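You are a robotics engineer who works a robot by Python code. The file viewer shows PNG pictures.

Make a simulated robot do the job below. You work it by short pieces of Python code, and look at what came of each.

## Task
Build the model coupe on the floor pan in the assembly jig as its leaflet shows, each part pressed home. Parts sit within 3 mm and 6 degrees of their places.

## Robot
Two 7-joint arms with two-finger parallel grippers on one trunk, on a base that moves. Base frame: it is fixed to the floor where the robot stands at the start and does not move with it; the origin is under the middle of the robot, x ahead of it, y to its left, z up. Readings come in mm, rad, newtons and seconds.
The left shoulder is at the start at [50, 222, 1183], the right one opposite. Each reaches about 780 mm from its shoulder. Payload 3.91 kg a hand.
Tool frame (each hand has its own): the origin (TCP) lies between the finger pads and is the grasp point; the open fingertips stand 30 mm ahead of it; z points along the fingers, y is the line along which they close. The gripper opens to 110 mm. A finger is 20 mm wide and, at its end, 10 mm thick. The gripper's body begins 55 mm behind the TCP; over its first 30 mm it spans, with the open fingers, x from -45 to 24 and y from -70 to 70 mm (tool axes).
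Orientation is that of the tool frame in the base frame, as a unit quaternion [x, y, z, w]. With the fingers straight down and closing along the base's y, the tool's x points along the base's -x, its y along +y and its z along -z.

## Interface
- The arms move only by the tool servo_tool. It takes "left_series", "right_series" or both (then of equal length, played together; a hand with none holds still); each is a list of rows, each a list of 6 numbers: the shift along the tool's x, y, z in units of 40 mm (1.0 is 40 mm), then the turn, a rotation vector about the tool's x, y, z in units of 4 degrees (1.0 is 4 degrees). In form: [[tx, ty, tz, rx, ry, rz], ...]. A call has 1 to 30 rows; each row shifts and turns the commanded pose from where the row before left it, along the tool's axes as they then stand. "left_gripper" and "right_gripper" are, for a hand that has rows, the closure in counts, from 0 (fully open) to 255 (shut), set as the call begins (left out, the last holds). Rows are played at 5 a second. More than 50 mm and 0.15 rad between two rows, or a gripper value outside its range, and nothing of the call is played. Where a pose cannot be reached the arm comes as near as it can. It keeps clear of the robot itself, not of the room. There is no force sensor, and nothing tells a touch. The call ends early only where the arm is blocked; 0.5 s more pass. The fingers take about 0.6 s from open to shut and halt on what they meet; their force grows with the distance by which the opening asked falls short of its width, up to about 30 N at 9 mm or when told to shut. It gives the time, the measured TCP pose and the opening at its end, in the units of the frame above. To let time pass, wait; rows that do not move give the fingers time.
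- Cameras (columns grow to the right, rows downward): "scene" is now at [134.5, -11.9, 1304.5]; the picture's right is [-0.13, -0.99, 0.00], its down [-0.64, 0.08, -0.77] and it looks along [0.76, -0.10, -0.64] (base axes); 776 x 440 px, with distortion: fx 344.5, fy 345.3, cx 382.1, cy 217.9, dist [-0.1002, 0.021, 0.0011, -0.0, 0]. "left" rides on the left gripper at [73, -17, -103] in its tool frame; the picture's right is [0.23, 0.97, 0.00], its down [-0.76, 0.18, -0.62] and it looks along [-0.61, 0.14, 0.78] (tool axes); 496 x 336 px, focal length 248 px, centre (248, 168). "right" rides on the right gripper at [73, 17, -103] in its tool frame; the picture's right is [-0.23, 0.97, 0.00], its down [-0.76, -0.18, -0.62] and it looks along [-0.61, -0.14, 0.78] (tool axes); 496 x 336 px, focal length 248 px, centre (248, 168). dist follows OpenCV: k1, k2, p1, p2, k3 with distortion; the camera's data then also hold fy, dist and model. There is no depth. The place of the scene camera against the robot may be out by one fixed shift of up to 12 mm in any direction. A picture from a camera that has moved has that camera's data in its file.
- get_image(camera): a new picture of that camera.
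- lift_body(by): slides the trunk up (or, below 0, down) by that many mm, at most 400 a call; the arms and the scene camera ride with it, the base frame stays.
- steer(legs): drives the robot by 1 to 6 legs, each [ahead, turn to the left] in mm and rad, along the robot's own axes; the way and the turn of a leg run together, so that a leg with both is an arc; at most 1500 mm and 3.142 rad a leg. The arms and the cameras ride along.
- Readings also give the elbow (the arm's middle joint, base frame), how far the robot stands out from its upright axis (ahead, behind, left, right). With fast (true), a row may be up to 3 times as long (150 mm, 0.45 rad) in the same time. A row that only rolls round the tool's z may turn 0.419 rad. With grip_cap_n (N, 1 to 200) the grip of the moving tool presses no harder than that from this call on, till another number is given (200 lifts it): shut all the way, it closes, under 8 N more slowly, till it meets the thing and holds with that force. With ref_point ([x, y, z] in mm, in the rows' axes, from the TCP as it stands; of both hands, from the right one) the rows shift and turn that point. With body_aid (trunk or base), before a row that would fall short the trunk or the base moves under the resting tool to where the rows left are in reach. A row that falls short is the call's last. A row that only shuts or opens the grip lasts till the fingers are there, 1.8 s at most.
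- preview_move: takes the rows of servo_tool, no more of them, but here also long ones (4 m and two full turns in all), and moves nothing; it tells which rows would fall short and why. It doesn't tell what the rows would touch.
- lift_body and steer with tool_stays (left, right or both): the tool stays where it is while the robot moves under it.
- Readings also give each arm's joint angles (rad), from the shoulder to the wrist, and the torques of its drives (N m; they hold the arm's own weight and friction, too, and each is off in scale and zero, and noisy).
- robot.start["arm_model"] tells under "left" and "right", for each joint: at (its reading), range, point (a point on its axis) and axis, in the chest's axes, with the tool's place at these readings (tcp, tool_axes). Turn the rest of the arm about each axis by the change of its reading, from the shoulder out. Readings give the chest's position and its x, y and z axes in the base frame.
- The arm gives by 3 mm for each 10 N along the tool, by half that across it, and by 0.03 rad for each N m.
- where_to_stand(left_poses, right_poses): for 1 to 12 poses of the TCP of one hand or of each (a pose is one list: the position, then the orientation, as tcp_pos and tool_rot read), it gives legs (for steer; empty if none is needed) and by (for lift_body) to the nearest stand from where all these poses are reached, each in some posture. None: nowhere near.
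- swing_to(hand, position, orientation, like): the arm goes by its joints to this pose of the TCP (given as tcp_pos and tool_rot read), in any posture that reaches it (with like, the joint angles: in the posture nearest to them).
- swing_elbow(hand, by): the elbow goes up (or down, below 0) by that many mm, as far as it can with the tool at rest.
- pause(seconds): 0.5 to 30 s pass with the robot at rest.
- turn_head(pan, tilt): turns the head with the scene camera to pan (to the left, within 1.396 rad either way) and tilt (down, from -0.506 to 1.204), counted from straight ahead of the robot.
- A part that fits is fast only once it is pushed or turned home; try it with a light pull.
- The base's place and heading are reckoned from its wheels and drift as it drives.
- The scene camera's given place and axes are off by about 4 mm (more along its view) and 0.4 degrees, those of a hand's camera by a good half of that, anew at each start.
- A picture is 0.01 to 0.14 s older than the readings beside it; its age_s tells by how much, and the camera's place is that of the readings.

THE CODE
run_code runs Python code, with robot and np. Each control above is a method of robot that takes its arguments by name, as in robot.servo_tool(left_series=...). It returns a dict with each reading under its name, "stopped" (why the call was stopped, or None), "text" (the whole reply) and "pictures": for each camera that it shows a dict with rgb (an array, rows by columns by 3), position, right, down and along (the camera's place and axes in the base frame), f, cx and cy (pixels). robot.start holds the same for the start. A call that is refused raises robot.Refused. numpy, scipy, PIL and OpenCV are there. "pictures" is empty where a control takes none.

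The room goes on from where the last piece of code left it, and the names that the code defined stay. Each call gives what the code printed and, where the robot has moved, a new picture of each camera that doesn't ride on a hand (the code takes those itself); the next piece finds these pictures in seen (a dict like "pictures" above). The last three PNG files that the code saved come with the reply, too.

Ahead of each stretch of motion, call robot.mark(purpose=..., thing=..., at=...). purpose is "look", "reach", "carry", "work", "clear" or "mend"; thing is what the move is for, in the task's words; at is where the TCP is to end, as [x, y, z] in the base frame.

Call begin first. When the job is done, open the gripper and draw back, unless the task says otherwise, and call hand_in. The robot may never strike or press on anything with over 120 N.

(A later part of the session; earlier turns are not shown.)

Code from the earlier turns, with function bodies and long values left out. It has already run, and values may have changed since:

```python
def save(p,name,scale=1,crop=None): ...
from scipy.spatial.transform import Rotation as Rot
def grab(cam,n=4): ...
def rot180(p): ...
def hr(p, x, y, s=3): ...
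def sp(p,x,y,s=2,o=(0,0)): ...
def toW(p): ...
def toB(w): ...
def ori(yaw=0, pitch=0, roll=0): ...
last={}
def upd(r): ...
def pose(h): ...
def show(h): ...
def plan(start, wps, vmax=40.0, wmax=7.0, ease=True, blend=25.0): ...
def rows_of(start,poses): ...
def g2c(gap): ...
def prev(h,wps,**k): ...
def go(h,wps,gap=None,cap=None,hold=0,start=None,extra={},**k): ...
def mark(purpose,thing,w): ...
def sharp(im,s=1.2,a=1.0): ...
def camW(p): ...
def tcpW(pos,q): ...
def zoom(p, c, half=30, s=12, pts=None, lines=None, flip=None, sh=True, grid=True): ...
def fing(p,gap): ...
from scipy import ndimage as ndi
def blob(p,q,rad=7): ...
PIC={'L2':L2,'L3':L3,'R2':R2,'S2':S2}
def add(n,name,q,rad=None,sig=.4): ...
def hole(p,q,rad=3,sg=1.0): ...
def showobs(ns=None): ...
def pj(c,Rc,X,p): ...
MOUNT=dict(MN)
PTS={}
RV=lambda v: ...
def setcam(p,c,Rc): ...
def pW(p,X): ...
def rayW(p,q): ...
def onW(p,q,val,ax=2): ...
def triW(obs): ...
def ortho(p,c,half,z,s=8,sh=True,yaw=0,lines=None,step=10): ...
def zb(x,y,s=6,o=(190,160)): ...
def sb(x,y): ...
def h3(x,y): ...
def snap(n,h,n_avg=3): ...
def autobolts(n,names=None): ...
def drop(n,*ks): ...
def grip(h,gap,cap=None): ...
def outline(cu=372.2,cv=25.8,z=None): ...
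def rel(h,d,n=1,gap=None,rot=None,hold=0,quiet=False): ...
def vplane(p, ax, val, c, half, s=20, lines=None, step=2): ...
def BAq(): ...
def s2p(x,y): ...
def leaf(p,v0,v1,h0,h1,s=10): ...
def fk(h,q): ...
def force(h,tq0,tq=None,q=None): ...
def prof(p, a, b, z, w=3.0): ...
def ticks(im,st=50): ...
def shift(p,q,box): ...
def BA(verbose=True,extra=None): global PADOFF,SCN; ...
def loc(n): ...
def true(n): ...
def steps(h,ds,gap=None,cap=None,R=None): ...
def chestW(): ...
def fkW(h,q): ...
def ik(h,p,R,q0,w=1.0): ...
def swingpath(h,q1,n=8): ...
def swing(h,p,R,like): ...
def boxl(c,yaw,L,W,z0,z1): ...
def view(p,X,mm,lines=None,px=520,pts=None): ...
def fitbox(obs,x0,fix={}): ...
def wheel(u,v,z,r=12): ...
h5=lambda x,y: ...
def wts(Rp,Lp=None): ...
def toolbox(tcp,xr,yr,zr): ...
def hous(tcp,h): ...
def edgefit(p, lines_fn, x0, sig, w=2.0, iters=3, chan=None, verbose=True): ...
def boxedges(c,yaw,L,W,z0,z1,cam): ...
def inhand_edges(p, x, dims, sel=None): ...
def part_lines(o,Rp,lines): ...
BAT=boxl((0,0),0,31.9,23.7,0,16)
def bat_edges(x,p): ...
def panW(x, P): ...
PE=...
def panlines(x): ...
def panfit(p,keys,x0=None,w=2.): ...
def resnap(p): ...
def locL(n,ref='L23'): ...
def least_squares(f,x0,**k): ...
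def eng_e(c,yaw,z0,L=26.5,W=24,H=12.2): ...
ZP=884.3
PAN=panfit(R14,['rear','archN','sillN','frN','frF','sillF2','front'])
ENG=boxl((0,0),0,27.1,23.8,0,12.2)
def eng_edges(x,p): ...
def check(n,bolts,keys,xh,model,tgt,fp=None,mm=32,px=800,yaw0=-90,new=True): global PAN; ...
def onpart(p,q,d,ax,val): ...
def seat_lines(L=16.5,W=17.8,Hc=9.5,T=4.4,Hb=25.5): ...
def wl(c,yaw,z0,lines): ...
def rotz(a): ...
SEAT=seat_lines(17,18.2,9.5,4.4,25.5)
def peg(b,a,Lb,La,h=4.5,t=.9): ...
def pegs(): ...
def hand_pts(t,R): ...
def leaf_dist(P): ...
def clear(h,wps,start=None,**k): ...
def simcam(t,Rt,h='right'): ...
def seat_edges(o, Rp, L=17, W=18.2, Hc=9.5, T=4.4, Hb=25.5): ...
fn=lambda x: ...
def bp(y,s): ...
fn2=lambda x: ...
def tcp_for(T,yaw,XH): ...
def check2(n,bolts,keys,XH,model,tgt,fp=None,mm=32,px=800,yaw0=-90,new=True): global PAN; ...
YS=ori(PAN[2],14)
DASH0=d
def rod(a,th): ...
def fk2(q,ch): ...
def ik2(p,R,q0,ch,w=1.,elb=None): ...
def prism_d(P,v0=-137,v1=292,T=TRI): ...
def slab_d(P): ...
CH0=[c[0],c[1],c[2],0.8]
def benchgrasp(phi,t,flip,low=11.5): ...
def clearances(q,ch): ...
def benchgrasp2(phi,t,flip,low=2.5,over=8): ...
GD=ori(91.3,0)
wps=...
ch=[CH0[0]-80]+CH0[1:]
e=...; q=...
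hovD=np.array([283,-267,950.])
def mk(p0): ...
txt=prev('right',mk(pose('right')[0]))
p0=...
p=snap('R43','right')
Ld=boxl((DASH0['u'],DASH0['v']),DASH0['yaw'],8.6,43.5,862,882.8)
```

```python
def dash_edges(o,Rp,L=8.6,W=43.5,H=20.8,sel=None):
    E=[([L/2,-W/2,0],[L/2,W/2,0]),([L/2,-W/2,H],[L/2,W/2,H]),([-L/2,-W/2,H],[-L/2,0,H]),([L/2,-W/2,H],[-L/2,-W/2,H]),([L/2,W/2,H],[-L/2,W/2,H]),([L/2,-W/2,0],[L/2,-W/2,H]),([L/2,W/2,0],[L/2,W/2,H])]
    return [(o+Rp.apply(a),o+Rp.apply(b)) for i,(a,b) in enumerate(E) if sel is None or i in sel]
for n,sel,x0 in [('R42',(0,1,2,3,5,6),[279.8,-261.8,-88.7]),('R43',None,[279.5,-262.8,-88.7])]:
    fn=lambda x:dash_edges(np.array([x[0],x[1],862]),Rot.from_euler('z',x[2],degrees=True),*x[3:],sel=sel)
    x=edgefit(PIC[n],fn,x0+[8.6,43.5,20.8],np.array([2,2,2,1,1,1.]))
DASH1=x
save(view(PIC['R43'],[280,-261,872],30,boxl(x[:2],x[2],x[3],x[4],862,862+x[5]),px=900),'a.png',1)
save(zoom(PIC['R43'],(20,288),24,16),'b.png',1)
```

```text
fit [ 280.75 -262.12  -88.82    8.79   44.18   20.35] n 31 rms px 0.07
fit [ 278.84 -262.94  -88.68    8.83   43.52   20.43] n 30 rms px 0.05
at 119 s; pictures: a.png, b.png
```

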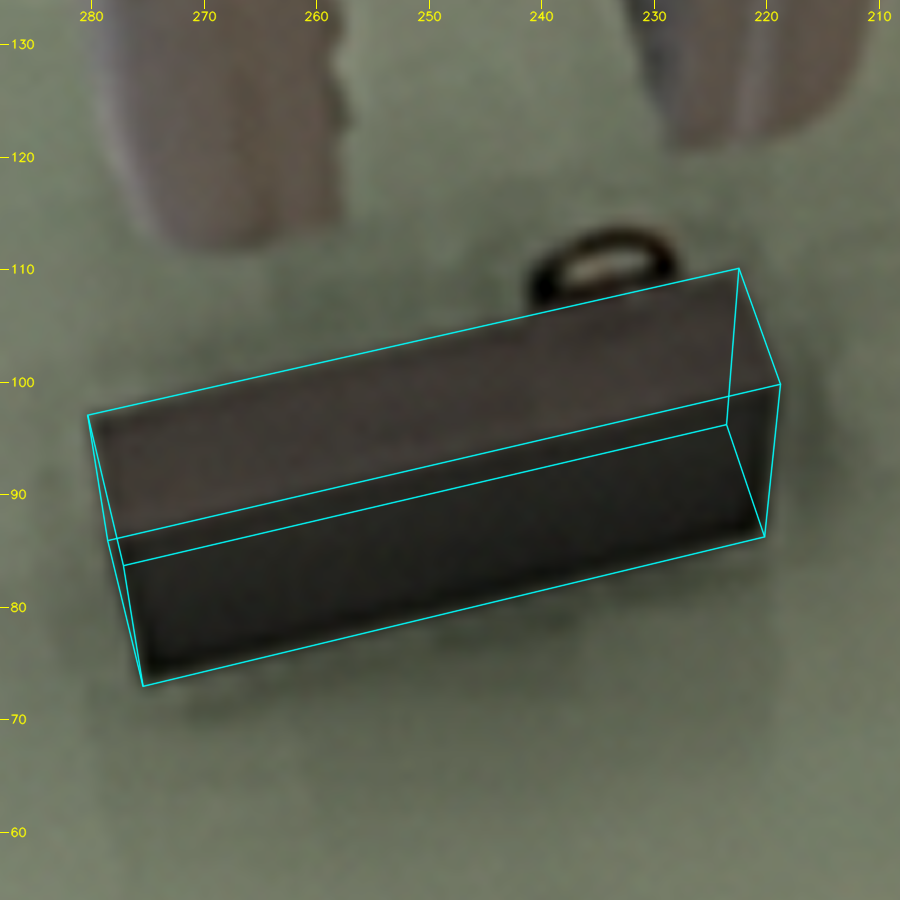

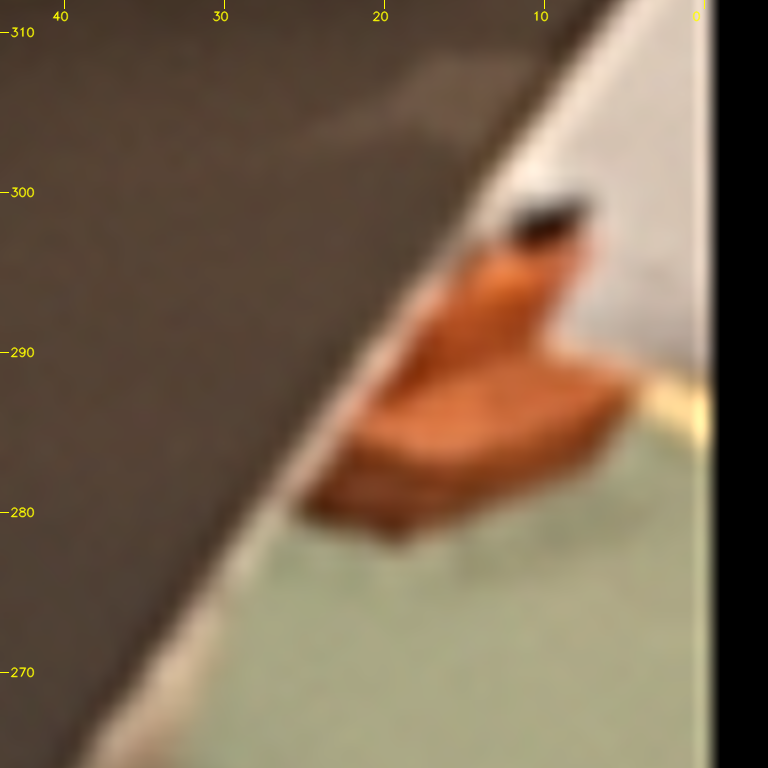

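```python
GD=ori(91.3,0)
DP=np.array([279.0,-264.4,899.3])
wps=[(DP+[0,-.5,24],ori(91.3,1)),(DP,GD)]
print(prev('right',wps))
go('right',wps,gap=60,vmax=18)
p=snap('R44','right')
fn=lambda x:dash_edges(np.array([x[0],x[1],x[3]]),Rot.from_euler('z',x[2],degrees=True),8.8,43.7,20.4)
x=edgefit(p,fn,[278.84,-262.94,-88.7,862],np.array([2,2,2,.5]),w=3)
t,Rt=p['tcp']; print('in tool',Rt.inv().apply(np.array([x[0],x[1],x[3]])-t).round(2))
save(view(p,[280,-261,872],42,boxl(x[:2],x[2],8.8,43.7,x[3],x[3]+20.4),px=900),'a.png',1)
```

```text
every row is in reach
right W [ 279.864 -263.006  899.3  ] yaw 91.51 pitch 0.11 roll 0.23 gap 60.0 stopped None t 120.5 q [1.269, 1.323, -1.663, 2.384, 1.237, -1.365, -0.489] elb [ 137.027 -508.085 1153.8  ]
   err [0.864 1.394 0.   ] [0.105 0.234 0.213] rows 5 tq [7.82, 2.93, 3.21, 1.38, -0.05, 0.05, -0.01]
fit [ 280.34 -261.82  -88.8   862.71] n 31 rms px 0.17
in tool [-1.09 -0.61 36.59]
at 121 s; pictures: scene, a.png
```

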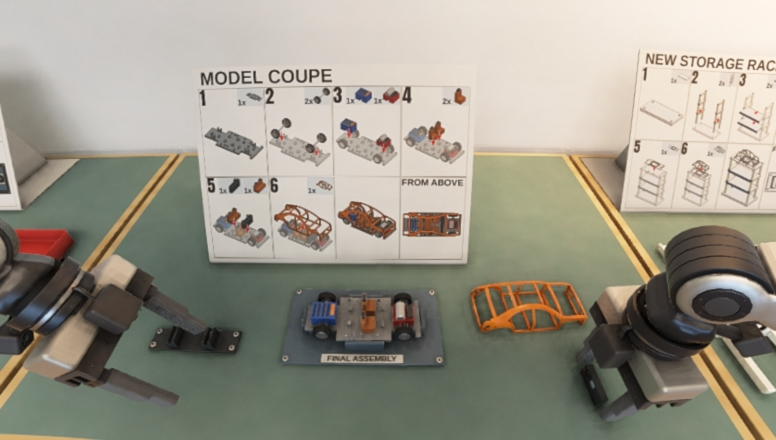

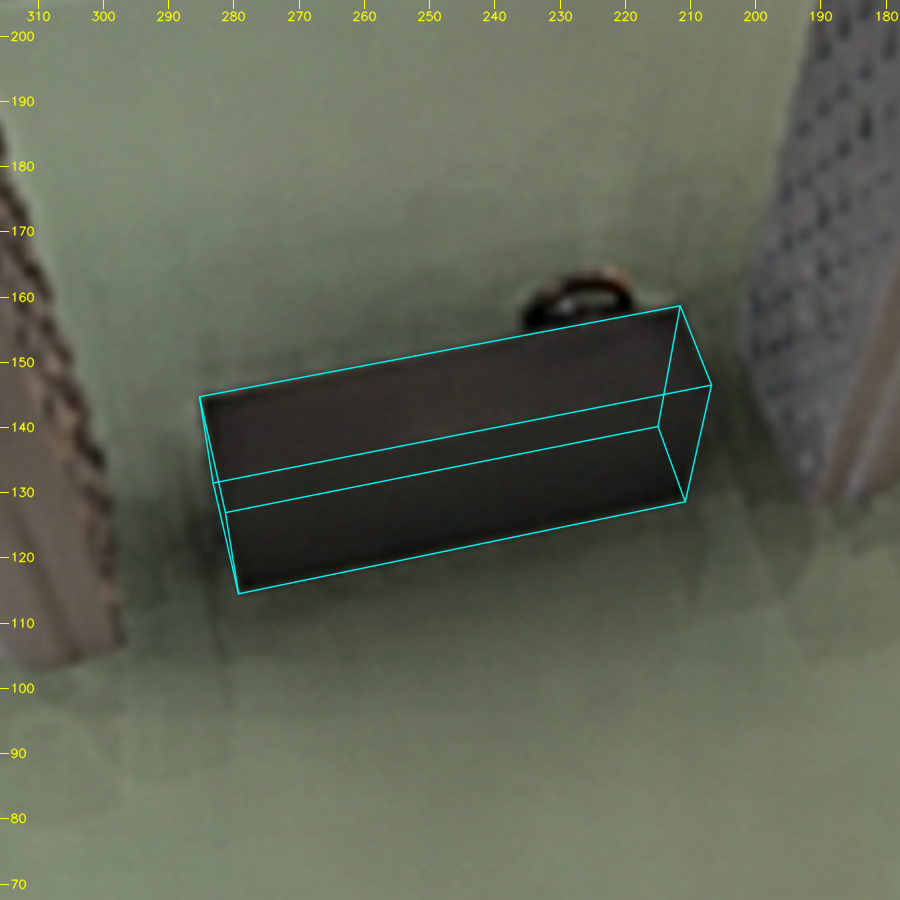

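```python
grip('right',0,cap=25)
p=snap('R45','right')
fn=lambda x:dash_edges(np.array([x[0],x[1],x[3]]),Rot.from_euler('z',x[2],degrees=True),8.8,43.7,20.4,sel=(0,1,2))
x=edgefit(p,fn,[279.3,-261.8,-88.6,862.3],np.array([.3,2,2,.4]),w=3)
t,Rt=p['tcp']; print('in tool',Rt.inv().apply(np.array([x[0],x[1],x[3]])-t).round(2))
save(view(p,[280,-261,872],36,boxl(x[:2],x[2],8.8,43.7,x[3],x[3]+20.4),px=900),'a.png',1)
```

```text
right W [ 279.887 -262.909  899.2  ] yaw 91.51 pitch 0.11 roll 0.23 gap 42.9 stopped None t 121.6 q [1.269, 1.323, -1.663, 2.384, 1.237, -1.365, -0.489] elb [ 137.027 -508.085 1153.8  ]
fit [ 279.3  -261.49  -88.59  862.41] n 17 rms px 0.08
in tool [-1.34  0.44 36.79]
at 122 s; pictures: scene, a.png
```

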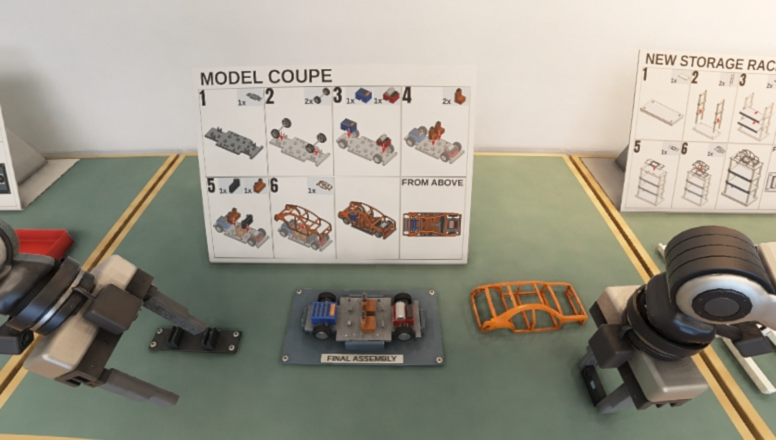

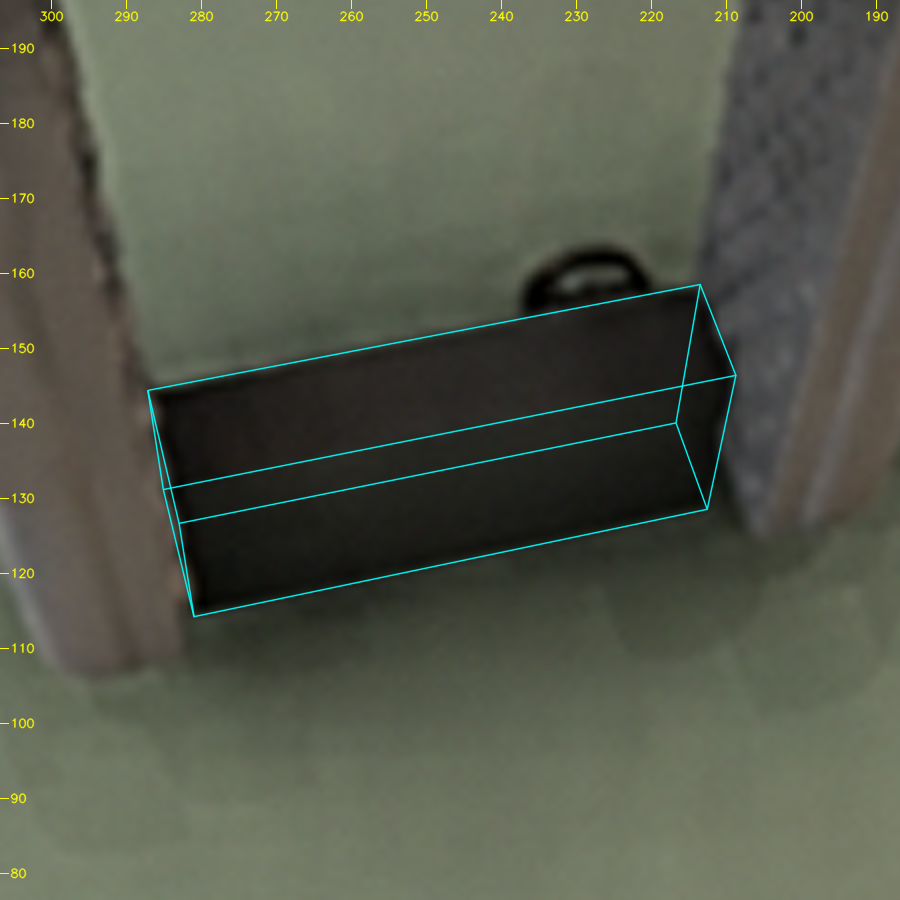

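```python
XH=(np.array([-1.3,0.45,36.85]),Rt.inv()*Rot.from_euler('z',-88.55,degrees=True))
DASH=boxl((0,0),0,8.8,43.7,0,20.4)
T=panW(PAN,[0,-27.0,0]); tp,YD=tcp_for(T,-90+PAN[2],XH); print(tp,YD.as_euler('ZYX',degrees=True))
YD=ori(90+PAN[2],0)
wps=[(np.array([284,-263,924]),GD),(np.array([308,-235,960]),GD),(np.array([345,-100,964]),ori(90)),(tp+[-3,-12,36],YD),(tp+[0,0,26],YD),(tp+[0,0,10.5],YD)]
txt=prev('right',wps); print(txt)
if txt.startswith('every'):
    mark('carry','dashboard',tp)
    go('right',wps)
    free=last['right_joint torques']
    p=snap('R46','right'); save(rot180(p),'b.png',2)
```

```text
[371.778  -1.945 921.145] [-90.607   0.142 179.832]
every row is in reach
right W [372.817  -3.231 929.8  ] yaw 89.56 pitch 0.30 roll -0.20 gap 42.9 stopped None t 124.1 q [1.386, 0.302, -1.581, 1.794, 1.381, -1.541, -0.056] elb [ 333.748 -288.556 1131.1  ]
   err [ 1.039 -1.286 -1.845] [ 0.303 -0.199  0.268] rows 10 tq [15.6, 0.7, 4.38, 0.91, -0.1, 0.08, 0.02]
at 124 s; pictures: scene, b.png
```

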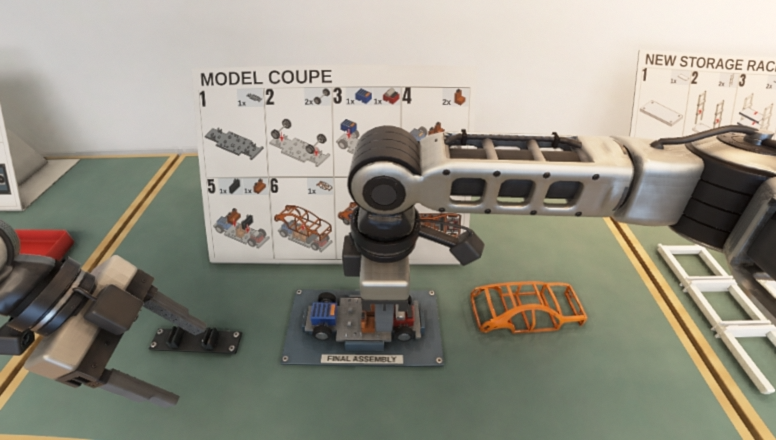

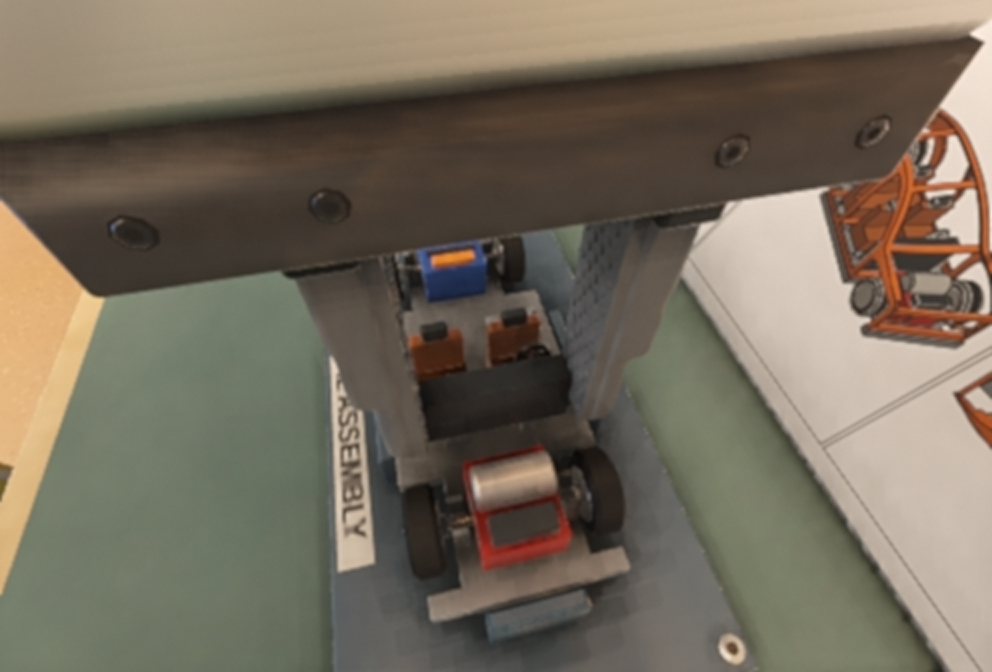

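```python
print({k:PTS[k].round(1) for k in PTS if k[0]=='j'})
PE['barN']=((-28.5,-76.3),(-28.5,-69.5)); PE['barF']=((28.5,-76.3),(28.5,-69.5))
p,im,need=check2('R46',None,None,XH,DASH,[0,-27,0],(8.8,43.7),mm=75,px=1100,new=False)
save(im,'a.png',1)
```

```text
{'jBL': array([424.1, 124.9, 868.2]), 'jBR': array([423.5, -73.5, 868.2]), 'jFL': array([320.1, 125.3, 868.2]), 'jFR': array([319.4, -73.2, 868.2])}
part base [372.51  -1.73 892.96] [-90.52   0.16   0.37] target [371.23  -0.55 884.3 ] NEED [-1.27  1.19 -8.66] dyaw -0.18
at 124 s; pictures: a.png
```

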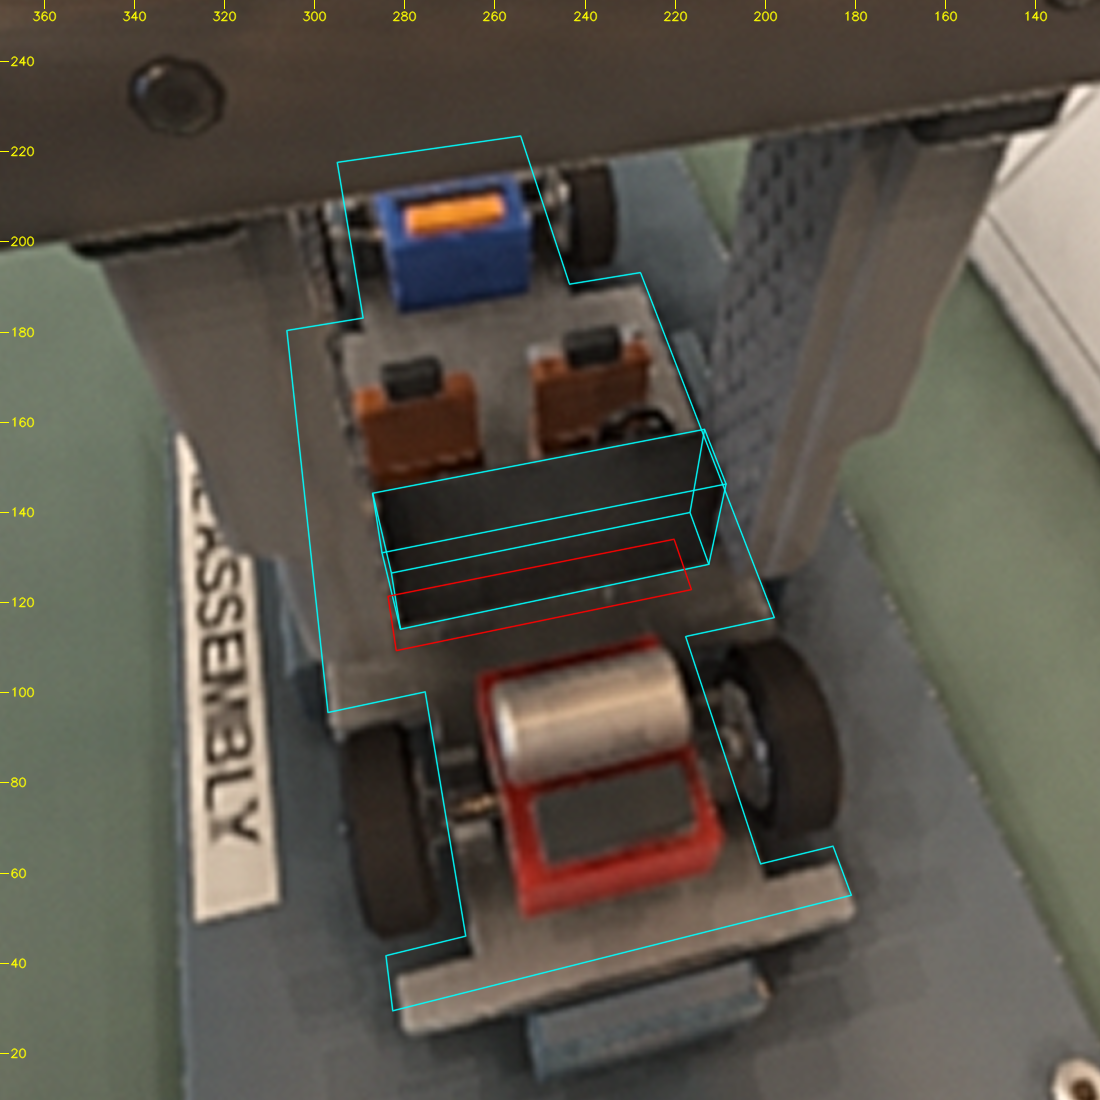

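```python
p=PIC['R46']
print(pW(p,PTS['jBR']),hole(p,pW(p,PTS['jBR'])[0],4,1.6))
save(np.hstack([zoom(p,(290,55),42,10),zoom(p,(190,85),42,10)]),'a.png',1)
s=snap('S17','scene'); l=snap('L39','left')
save(np.hstack([view(s,[372,0,895],50,px=800),view(l,[372,0,895],60,px=800)]),'b.png',1)
```

```text
[[130.504  15.707]] [129.815  12.315]
at 124 s; pictures: a.png, b.png
```

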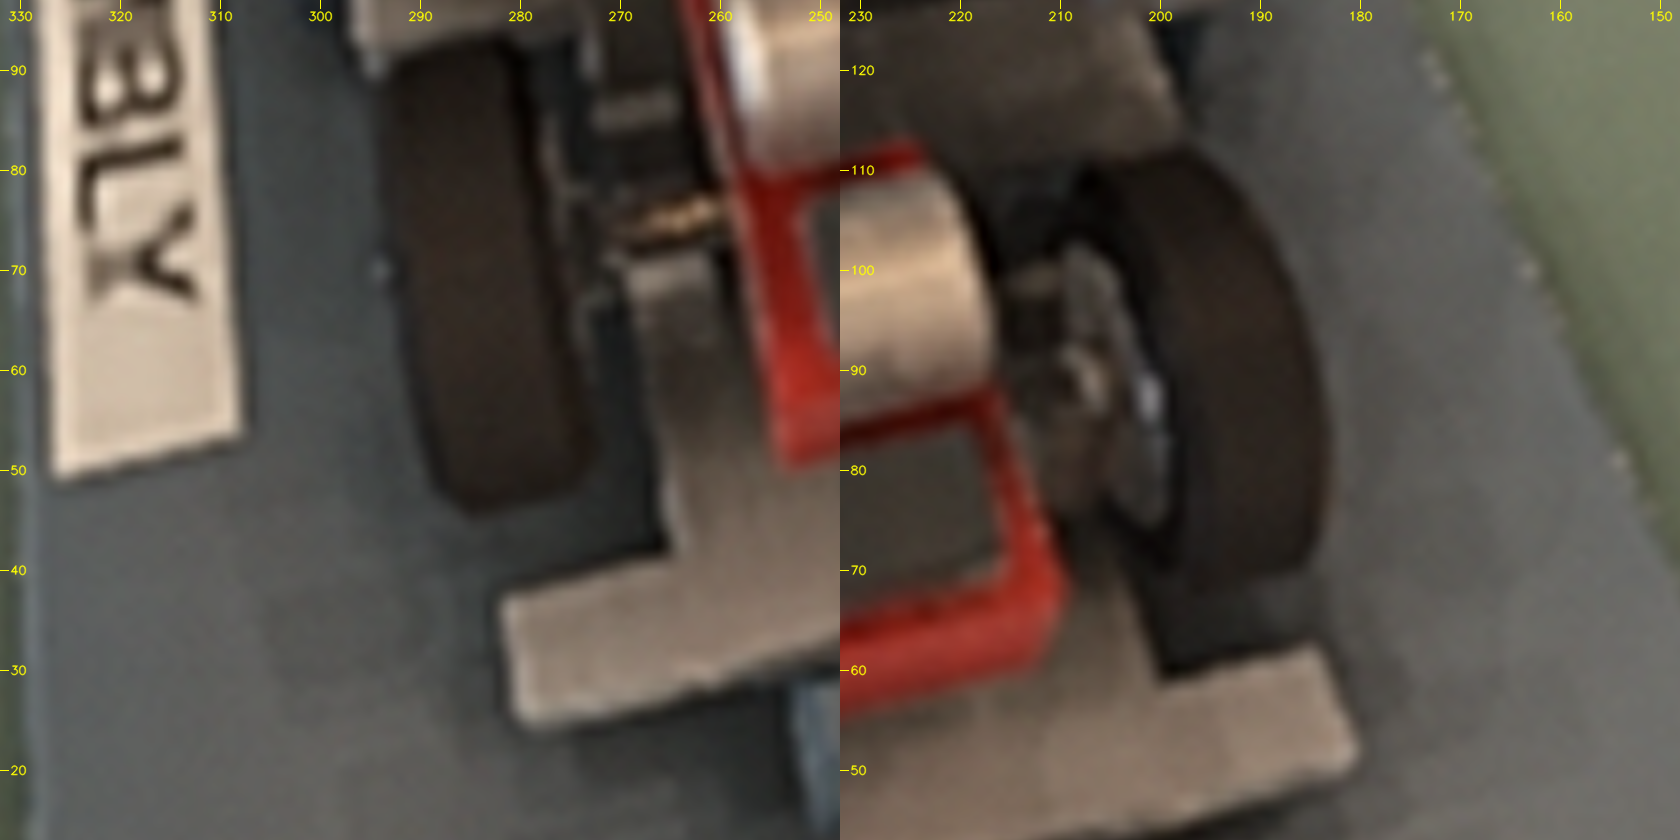

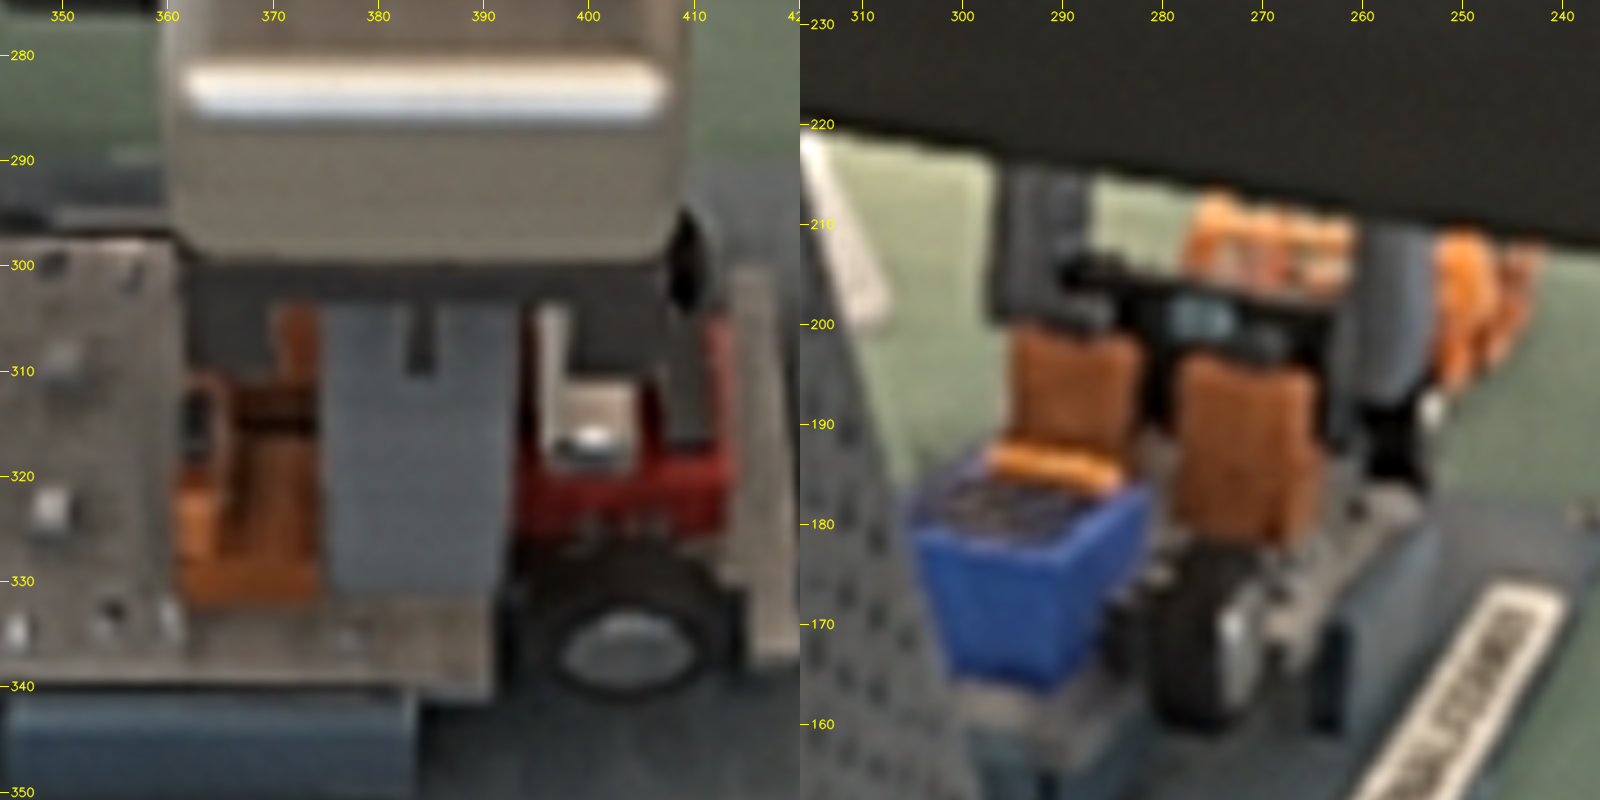

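```python
def edgemeas(p,L,w=2.0):
    im=p['rgb'].astype(float); im=np.stack([ndi.gaussian_filter(im[...,i],.5) for i in range(3)],-1); ss=np.arange(-w,w+.01,.1); M=[]; H,W=im.shape[:2]
    for i,(a,b) in enumerate(L):
        n=max(int(np.linalg.norm(np.diff(pW(p,[a,b]),axis=0))/7),1)
        for j in range(n):
            t0=.12+.76*j/n; t1=.12+.76*(j+1)/n; q=pW(p,a+np.linspace(t0,t1,6)[:,None]*(b-a)); d=q[-1]-q[0]; d/=np.linalg.norm(d); nn=np.array([-d[1],d[0]])
            if q.min()<3 or q[:,0].max()>W-4 or q[:,1].max()>H-4: continue
            Q=q[:,None]+ss[None,:,None]*nn
            v=np.stack([ndi.map_coordinates(im[...,c],[Q[...,1],Q[...,0]],order=1).mean(0) for c in range(3)],-1)
            v=ndi.gaussian_filter1d(v,4,axis=0,mode='nearest'); g=np.linalg.norm(np.gradient(v,axis=0),axis=1); k=g.argmax()
            if k in(0,len(ss)-1) or g[k]<.4: continue
            ww=np.clip(g-g[k]*.7,0,None); lab,_=ndi.label(ww>0); ww*=lab==lab[k]
            M.append((i,(t0+t1)/2,q.mean(0)+nn*(ww@ss/ww.sum()),nn))
    return M
p=PIC['R37']; ZL=867.3
print([onW(p,(495-x/2,335-y/2),ZL,2).round(1) for x,y in [(349,634),(684,545),(701,582)]])
def labl(x): 
    c=[np.array([x[0],x[1],x[5]])+Rot.from_euler('z',x[2],degrees=True).apply([i*x[3]/2,j*x[4]/2,0]) for i,j in [(1,1),(1,-1),(-1,-1),(-1,1)]]
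    return [(c[i],c[(i+1)%4]) for i in range(4)]
s=PIC['S16']; print([onW(s,q,ZL,2).round(1) for q in [(321,354),(403,355.5),(403,364.5),(320.5,363)]])
```

```text
[array([327.2,  78.5, 867.3]), array([326.4, -26.9, 867.3]), array([314.6, -25.6, 867.3])]
[array([326.8,  78.9, 867.3]), array([325.5, -27.4, 867.3]), array([313.5, -26.9, 867.3]), array([314.7,  78.1, 867.3])]
at 124 s; pictures: none, as the robot has not moved
```

```python
x=np.array([320.2,25.7,-.4,12.2,105.3,867.3])
names=['R37','R38','R40','R30','R32','S16']
for it in range(3):
    MM={n:edgemeas(PIC[n],labl(x)) for n in names}
    def res(y):
        L=labl(y); out=[]
        for n,M in MM.items():
            P=pW(PIC[n],np.array([L[i][0]+t*(L[i][1]-L[i][0]) for i,t,q,nn in M])); out+=[(a-m[2])@m[3]/.3 for a,m in zip(P,M)]
        return np.array(out)
    r=least_squares(res,x,loss='soft_l1'); x=r.x
print(x.round(2),len(r.fun),np.sqrt(np.mean(r.fun**2))*.3); LAB=labl(x)
PE.update({'barRN':((-28.5,-70.3),(-18.8,-70.3)),'barRF':((28.5,-70.3),(18.8,-70.3)),'barN':((-28.5,-76.3),(-28.5,-70.3)),'barF':((28.5,-76.3),(28.5,-70.3)),'noseN':((-18.8,-70.3),(-18.8,-62)),'noseF':((18.8,-70.3),(18.8,-63)),'sillF4':((32.2,-38.4),(32.2,-30))})
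def locate(n,bolts,lab,keys,d0=None,w=2.5,psig=(.5,.5,.35)):
    global PAN
    p=PIC[n]; p.setdefault('tcp0',p['tcp']); t0,R0=p['tcp0']; x=np.zeros(9)
    if d0 is not None: x[:3]=d0
    def cam(x):
        t=t0+x[:3]; Rt=R0*RV(x[3:6]); p['tcp']=p['true']=(t,Rt); setcam(p,t+Rt.apply(MOUNT[p['cam']][0]),Rt*MOUNT[p['cam']][1])
    def lines(x): return [tuple(l) for l in lab]+[tuple(panW(PAN+x[6:],[PE[k][0]+(0,),PE[k][1]+(0,)])) for k in keys]
    for it in range(3):
        cam(x); M=edgemeas(p,lines(x),w if it==0 else 1.6); Bq=[]
        for k in bolts:
            d=np.linalg.norm(PTS[k]-p['W'][0]); Bq.append(hole(p,pW(p,PTS[k])[0],3,float(np.clip(p['f']/d,.8,2))))
        def res(y):
            cam(y); L=lines(y); P=pW(p,np.array([L[i][0]+t*(L[i][1]-L[i][0]) for i,t,q,nn in M]))
            e=np.array([(a-m[2])@m[3] for a,m in zip(P,M)])/.35
            b=((pW(p,np.array([PTS[k] for k in bolts]))-Bq)/.2).ravel() if bolts else []
            return np.concatenate([e,b,y[:3]/1.3,y[3:6]/.15,y[6:]/np.array(psig)])
        r=least_squares(res,x,loss='soft_l1'); x=r.x
    cam(x); PAN=PAN+x[6:]; e=r.fun[:len(M)]*.35; ids=np.array([m[0] for m in M]); nm=['lab%d'%i for i in range(len(lab))]+list(keys)
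    print(n,'dpose',x[:6].round(2),'PAN',PAN.round(2),{nm[i]:round(float(e[ids==i].mean()),2) for i in sorted(set(ids))},'bolts',(r.fun[len(M):len(M)+2*len(bolts)]*.2).round(1))
KF=['barRN','barRF','barN','barF','noseN','noseF','archF','sillF1','sillF4']
def lerp(l,a,b): return (l[0]+a*(l[1]-l[0]),l[0]+b*(l[1]-l[0]))
LABF=[lerp(LAB[0],.65,1),LAB[1],lerp(LAB[2],0,.6)]
PANs=PAN.copy()
locate('R46',['jBR'],LABF,KF,d0=[-.3,1.5,1.5])
p,im,need=check2('R46',None,None,XH,DASH,[0,-27,0],(8.8,43.7),mm=75,px=1100,new=False)
save(im,'a.png',1)
```

```text
[320.49  25.98  -0.09  14.04 105.76 866.35] 246 0.3364100384588591
R46 dpose [-0.18  1.71  2.97 -1.07  0.1  -0.68] PAN [370.37  26.51   0.26] {'lab0': -1.45, 'lab1': -0.03, 'lab2': -0.36, 'barRN': -0.16, 'barRF': -0.01, 'barN': -0.05, 'barF': 0.16, 'noseN': 0.16, 'noseF': -0.13, 'archF': 0.58, 'sillF1': -0.06, 'sillF4': -0.33} bolts [-0.   0.1]
part base [371.62  -0.1  895.93] [-89.84   0.06  -0.7 ] target [370.49  -0.49 884.3 ] NEED [ -1.13  -0.4  -11.63] dyaw 0.10
at 124 s; pictures: a.png
```

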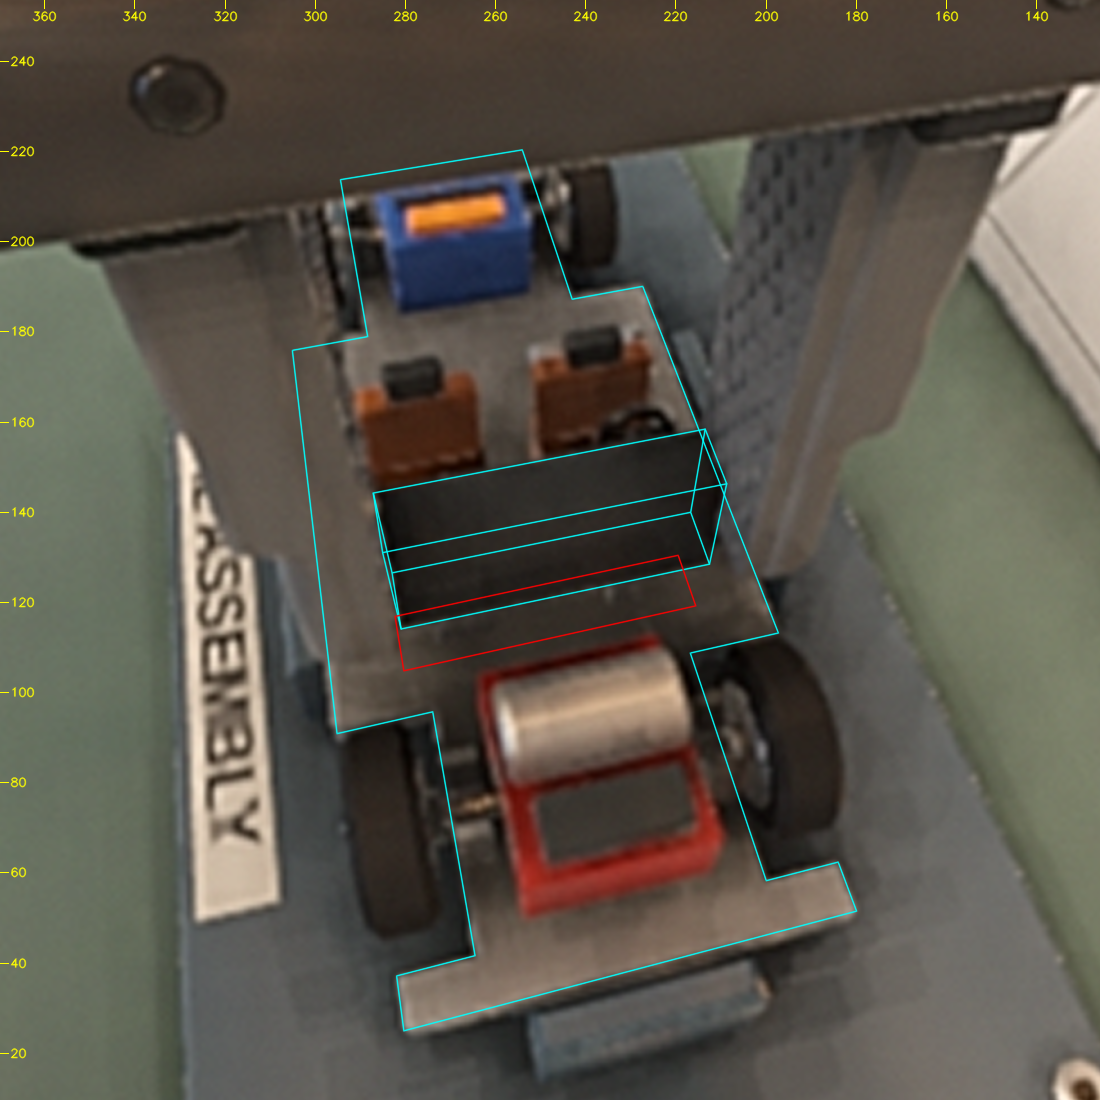

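```python
PAN=PANs.copy()
locate('R46',['jBR'],[],KF,d0=[-.3,1.5,1.5])
p,im,need=check2('R46',None,None,XH,DASH,[0,-27,0],(8.8,43.7),mm=75,px=1100,new=False)
def carlines(PAN,which=('seat','bat','eng')):
    L=[]
    for b in (13,-13): L+=wl(panW(PAN,[b,-8.1,0]),-90+PAN[2],ZP,SEAT)
    L+=wl(panW(PAN,[0,51.3,0]),-90+PAN[2],ZP,BAT)+wl(panW(PAN,[0,-54.4,0]),-90+PAN[2],ZP,ENG)
    return L
save(view(p,panW(PAN,[0,-20,10]),55,carlines(PAN),px=1100),'a.png',1)
# scene check of the near finger's edges
autobolts('S17',['jBL','jBR','jFL','jFR']); loc('S17'); s=PIC['S17']; t,Rt=p['tcp']
fl=[t+Rt.apply([[xx,31.5,28],[xx,31.5,8]]) for xx in(-10,10)]
save(view(s,[350,0,900],35,fl+[panlines(PAN)],px=800),'b.png',1)
```

```text
R46 dpose [-0.1   2.29  1.43 -0.03  0.03  0.04] PAN [371.39  26.78  -0.29] {'barRN': -0.12, 'barRF': -0.13, 'barN': -0.47, 'barF': 0.57, 'noseN': -0.04, 'noseF': 0.23, 'archF': 0.09, 'sillF1': -0.01, 'sillF4': -0.12} bolts [0. 0.]
part base [372.39   0.54 894.39] [-90.57   0.13   0.34] target [371.26  -0.22 884.3 ] NEED [ -1.13  -0.76 -10.09] dyaw 0.27
jBL [-0.35  0.2 ]; jBR [-0.21  0.01]; jFL [-0.27  0.2 ]; jFR [-0.12  0.16]; 
S17 dpose [ 0.29 -0.1  -0.26  0.01  0.04  0.04] res [ 0. -0.  0.  0. -0.  0. -0. -0.]
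at 124 s; pictures: a.png, b.png
```

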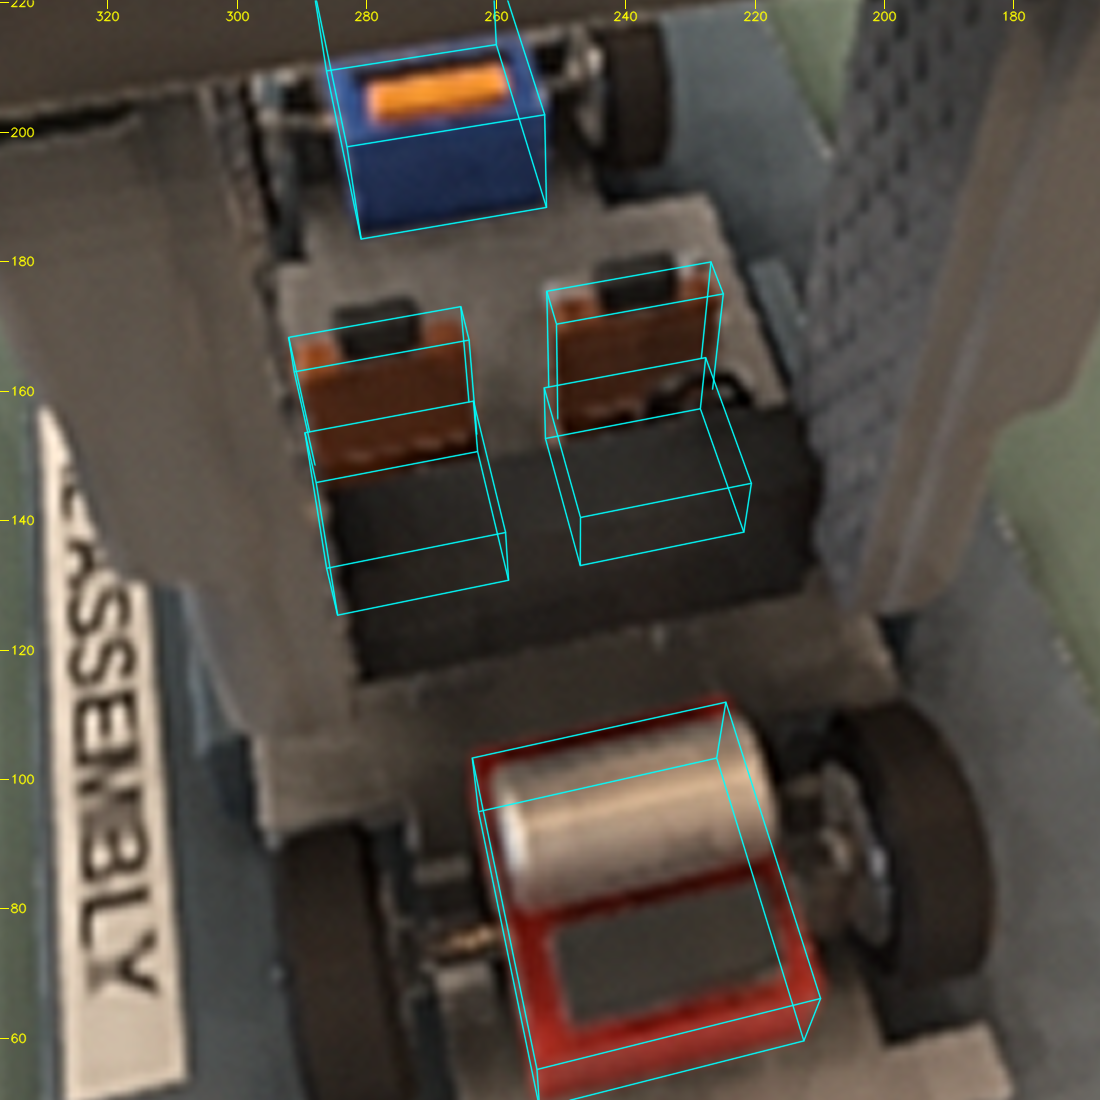

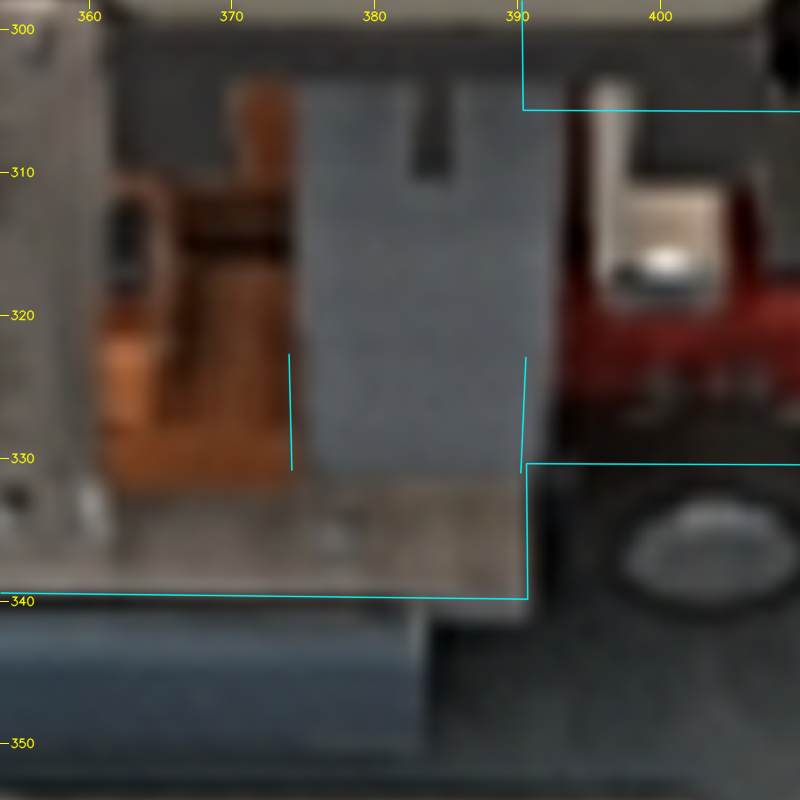

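```python
steps('right',[[-1.1,-.2,-2.2],[0,0,-1.8]],R=YD)
free=last['right_joint torques']
p=snap('R47','right'); s=snap('S18','scene')
PAN=PANs.copy()
locate('R47',['jBR'],[],KF,d0=[0,1.5,.5])
p,im,need=check2('R47',None,None,XH,DASH,[0,-27,0],(8.8,43.7),mm=36,px=900,new=False)
autobolts('S18',['jBL','jBR','jFL','jFR']); loc('S18'); t,Rt=p['tcp']
fl=[t+Rt.apply([[xx,31.5,28],[xx,31.5,8]]) for xx in(-10,10)]
save(np.hstack([im,view(s,[350,0,900],35,fl+[panlines(PAN)],px=900)]),'a.png',1)
```

```text
right W [371.102  -3.56  927.5  ] yaw 89.56 pitch 0.30 roll -0.20 gap 42.9 stopped None t 124.8 q [1.381, 0.302, -1.587, 1.798, 1.375, -1.538, -0.052] elb [ 334.099 -290.173 1130.2  ]
   asked [-1.1 -0.2 -4. ] moved [-1.7 -0.3 -2.3] tq [15.48, -0.11, 4.4, 0.53, -0.05, 0.05, 0.0]
R47 dpose [ 0.11  2.56  0.8  -0.02  0.04  0.04] PAN [371.36  26.77  -0.29] {'barRN': -0.08, 'barRF': -0.06, 'barN': -0.41, 'barF': 0.57, 'noseN': -0.05, 'noseF': 0.22, 'archF': 0.13, 'sillF1': -0.05, 'sillF4': -0.16} bolts [0. 0.]
part base [370.88   0.47 891.46] [-90.6    0.12   0.32] target [371.22  -0.23 884.3 ] NEED [ 0.34 -0.7  -7.16] dyaw 0.31
jBL [-0.34  0.22]; jBR [-0.19  0.05]; jFL [-0.19  0.21]; jFR [-0.09  0.19]; 
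S18 dpose [ 0.28  0.02 -0.17  0.    0.04  0.03] res [ 0.1 -0.   0.   0.  -0.1  0.1 -0.  -0.1]
at 125 s; pictures: scene, a.png
```

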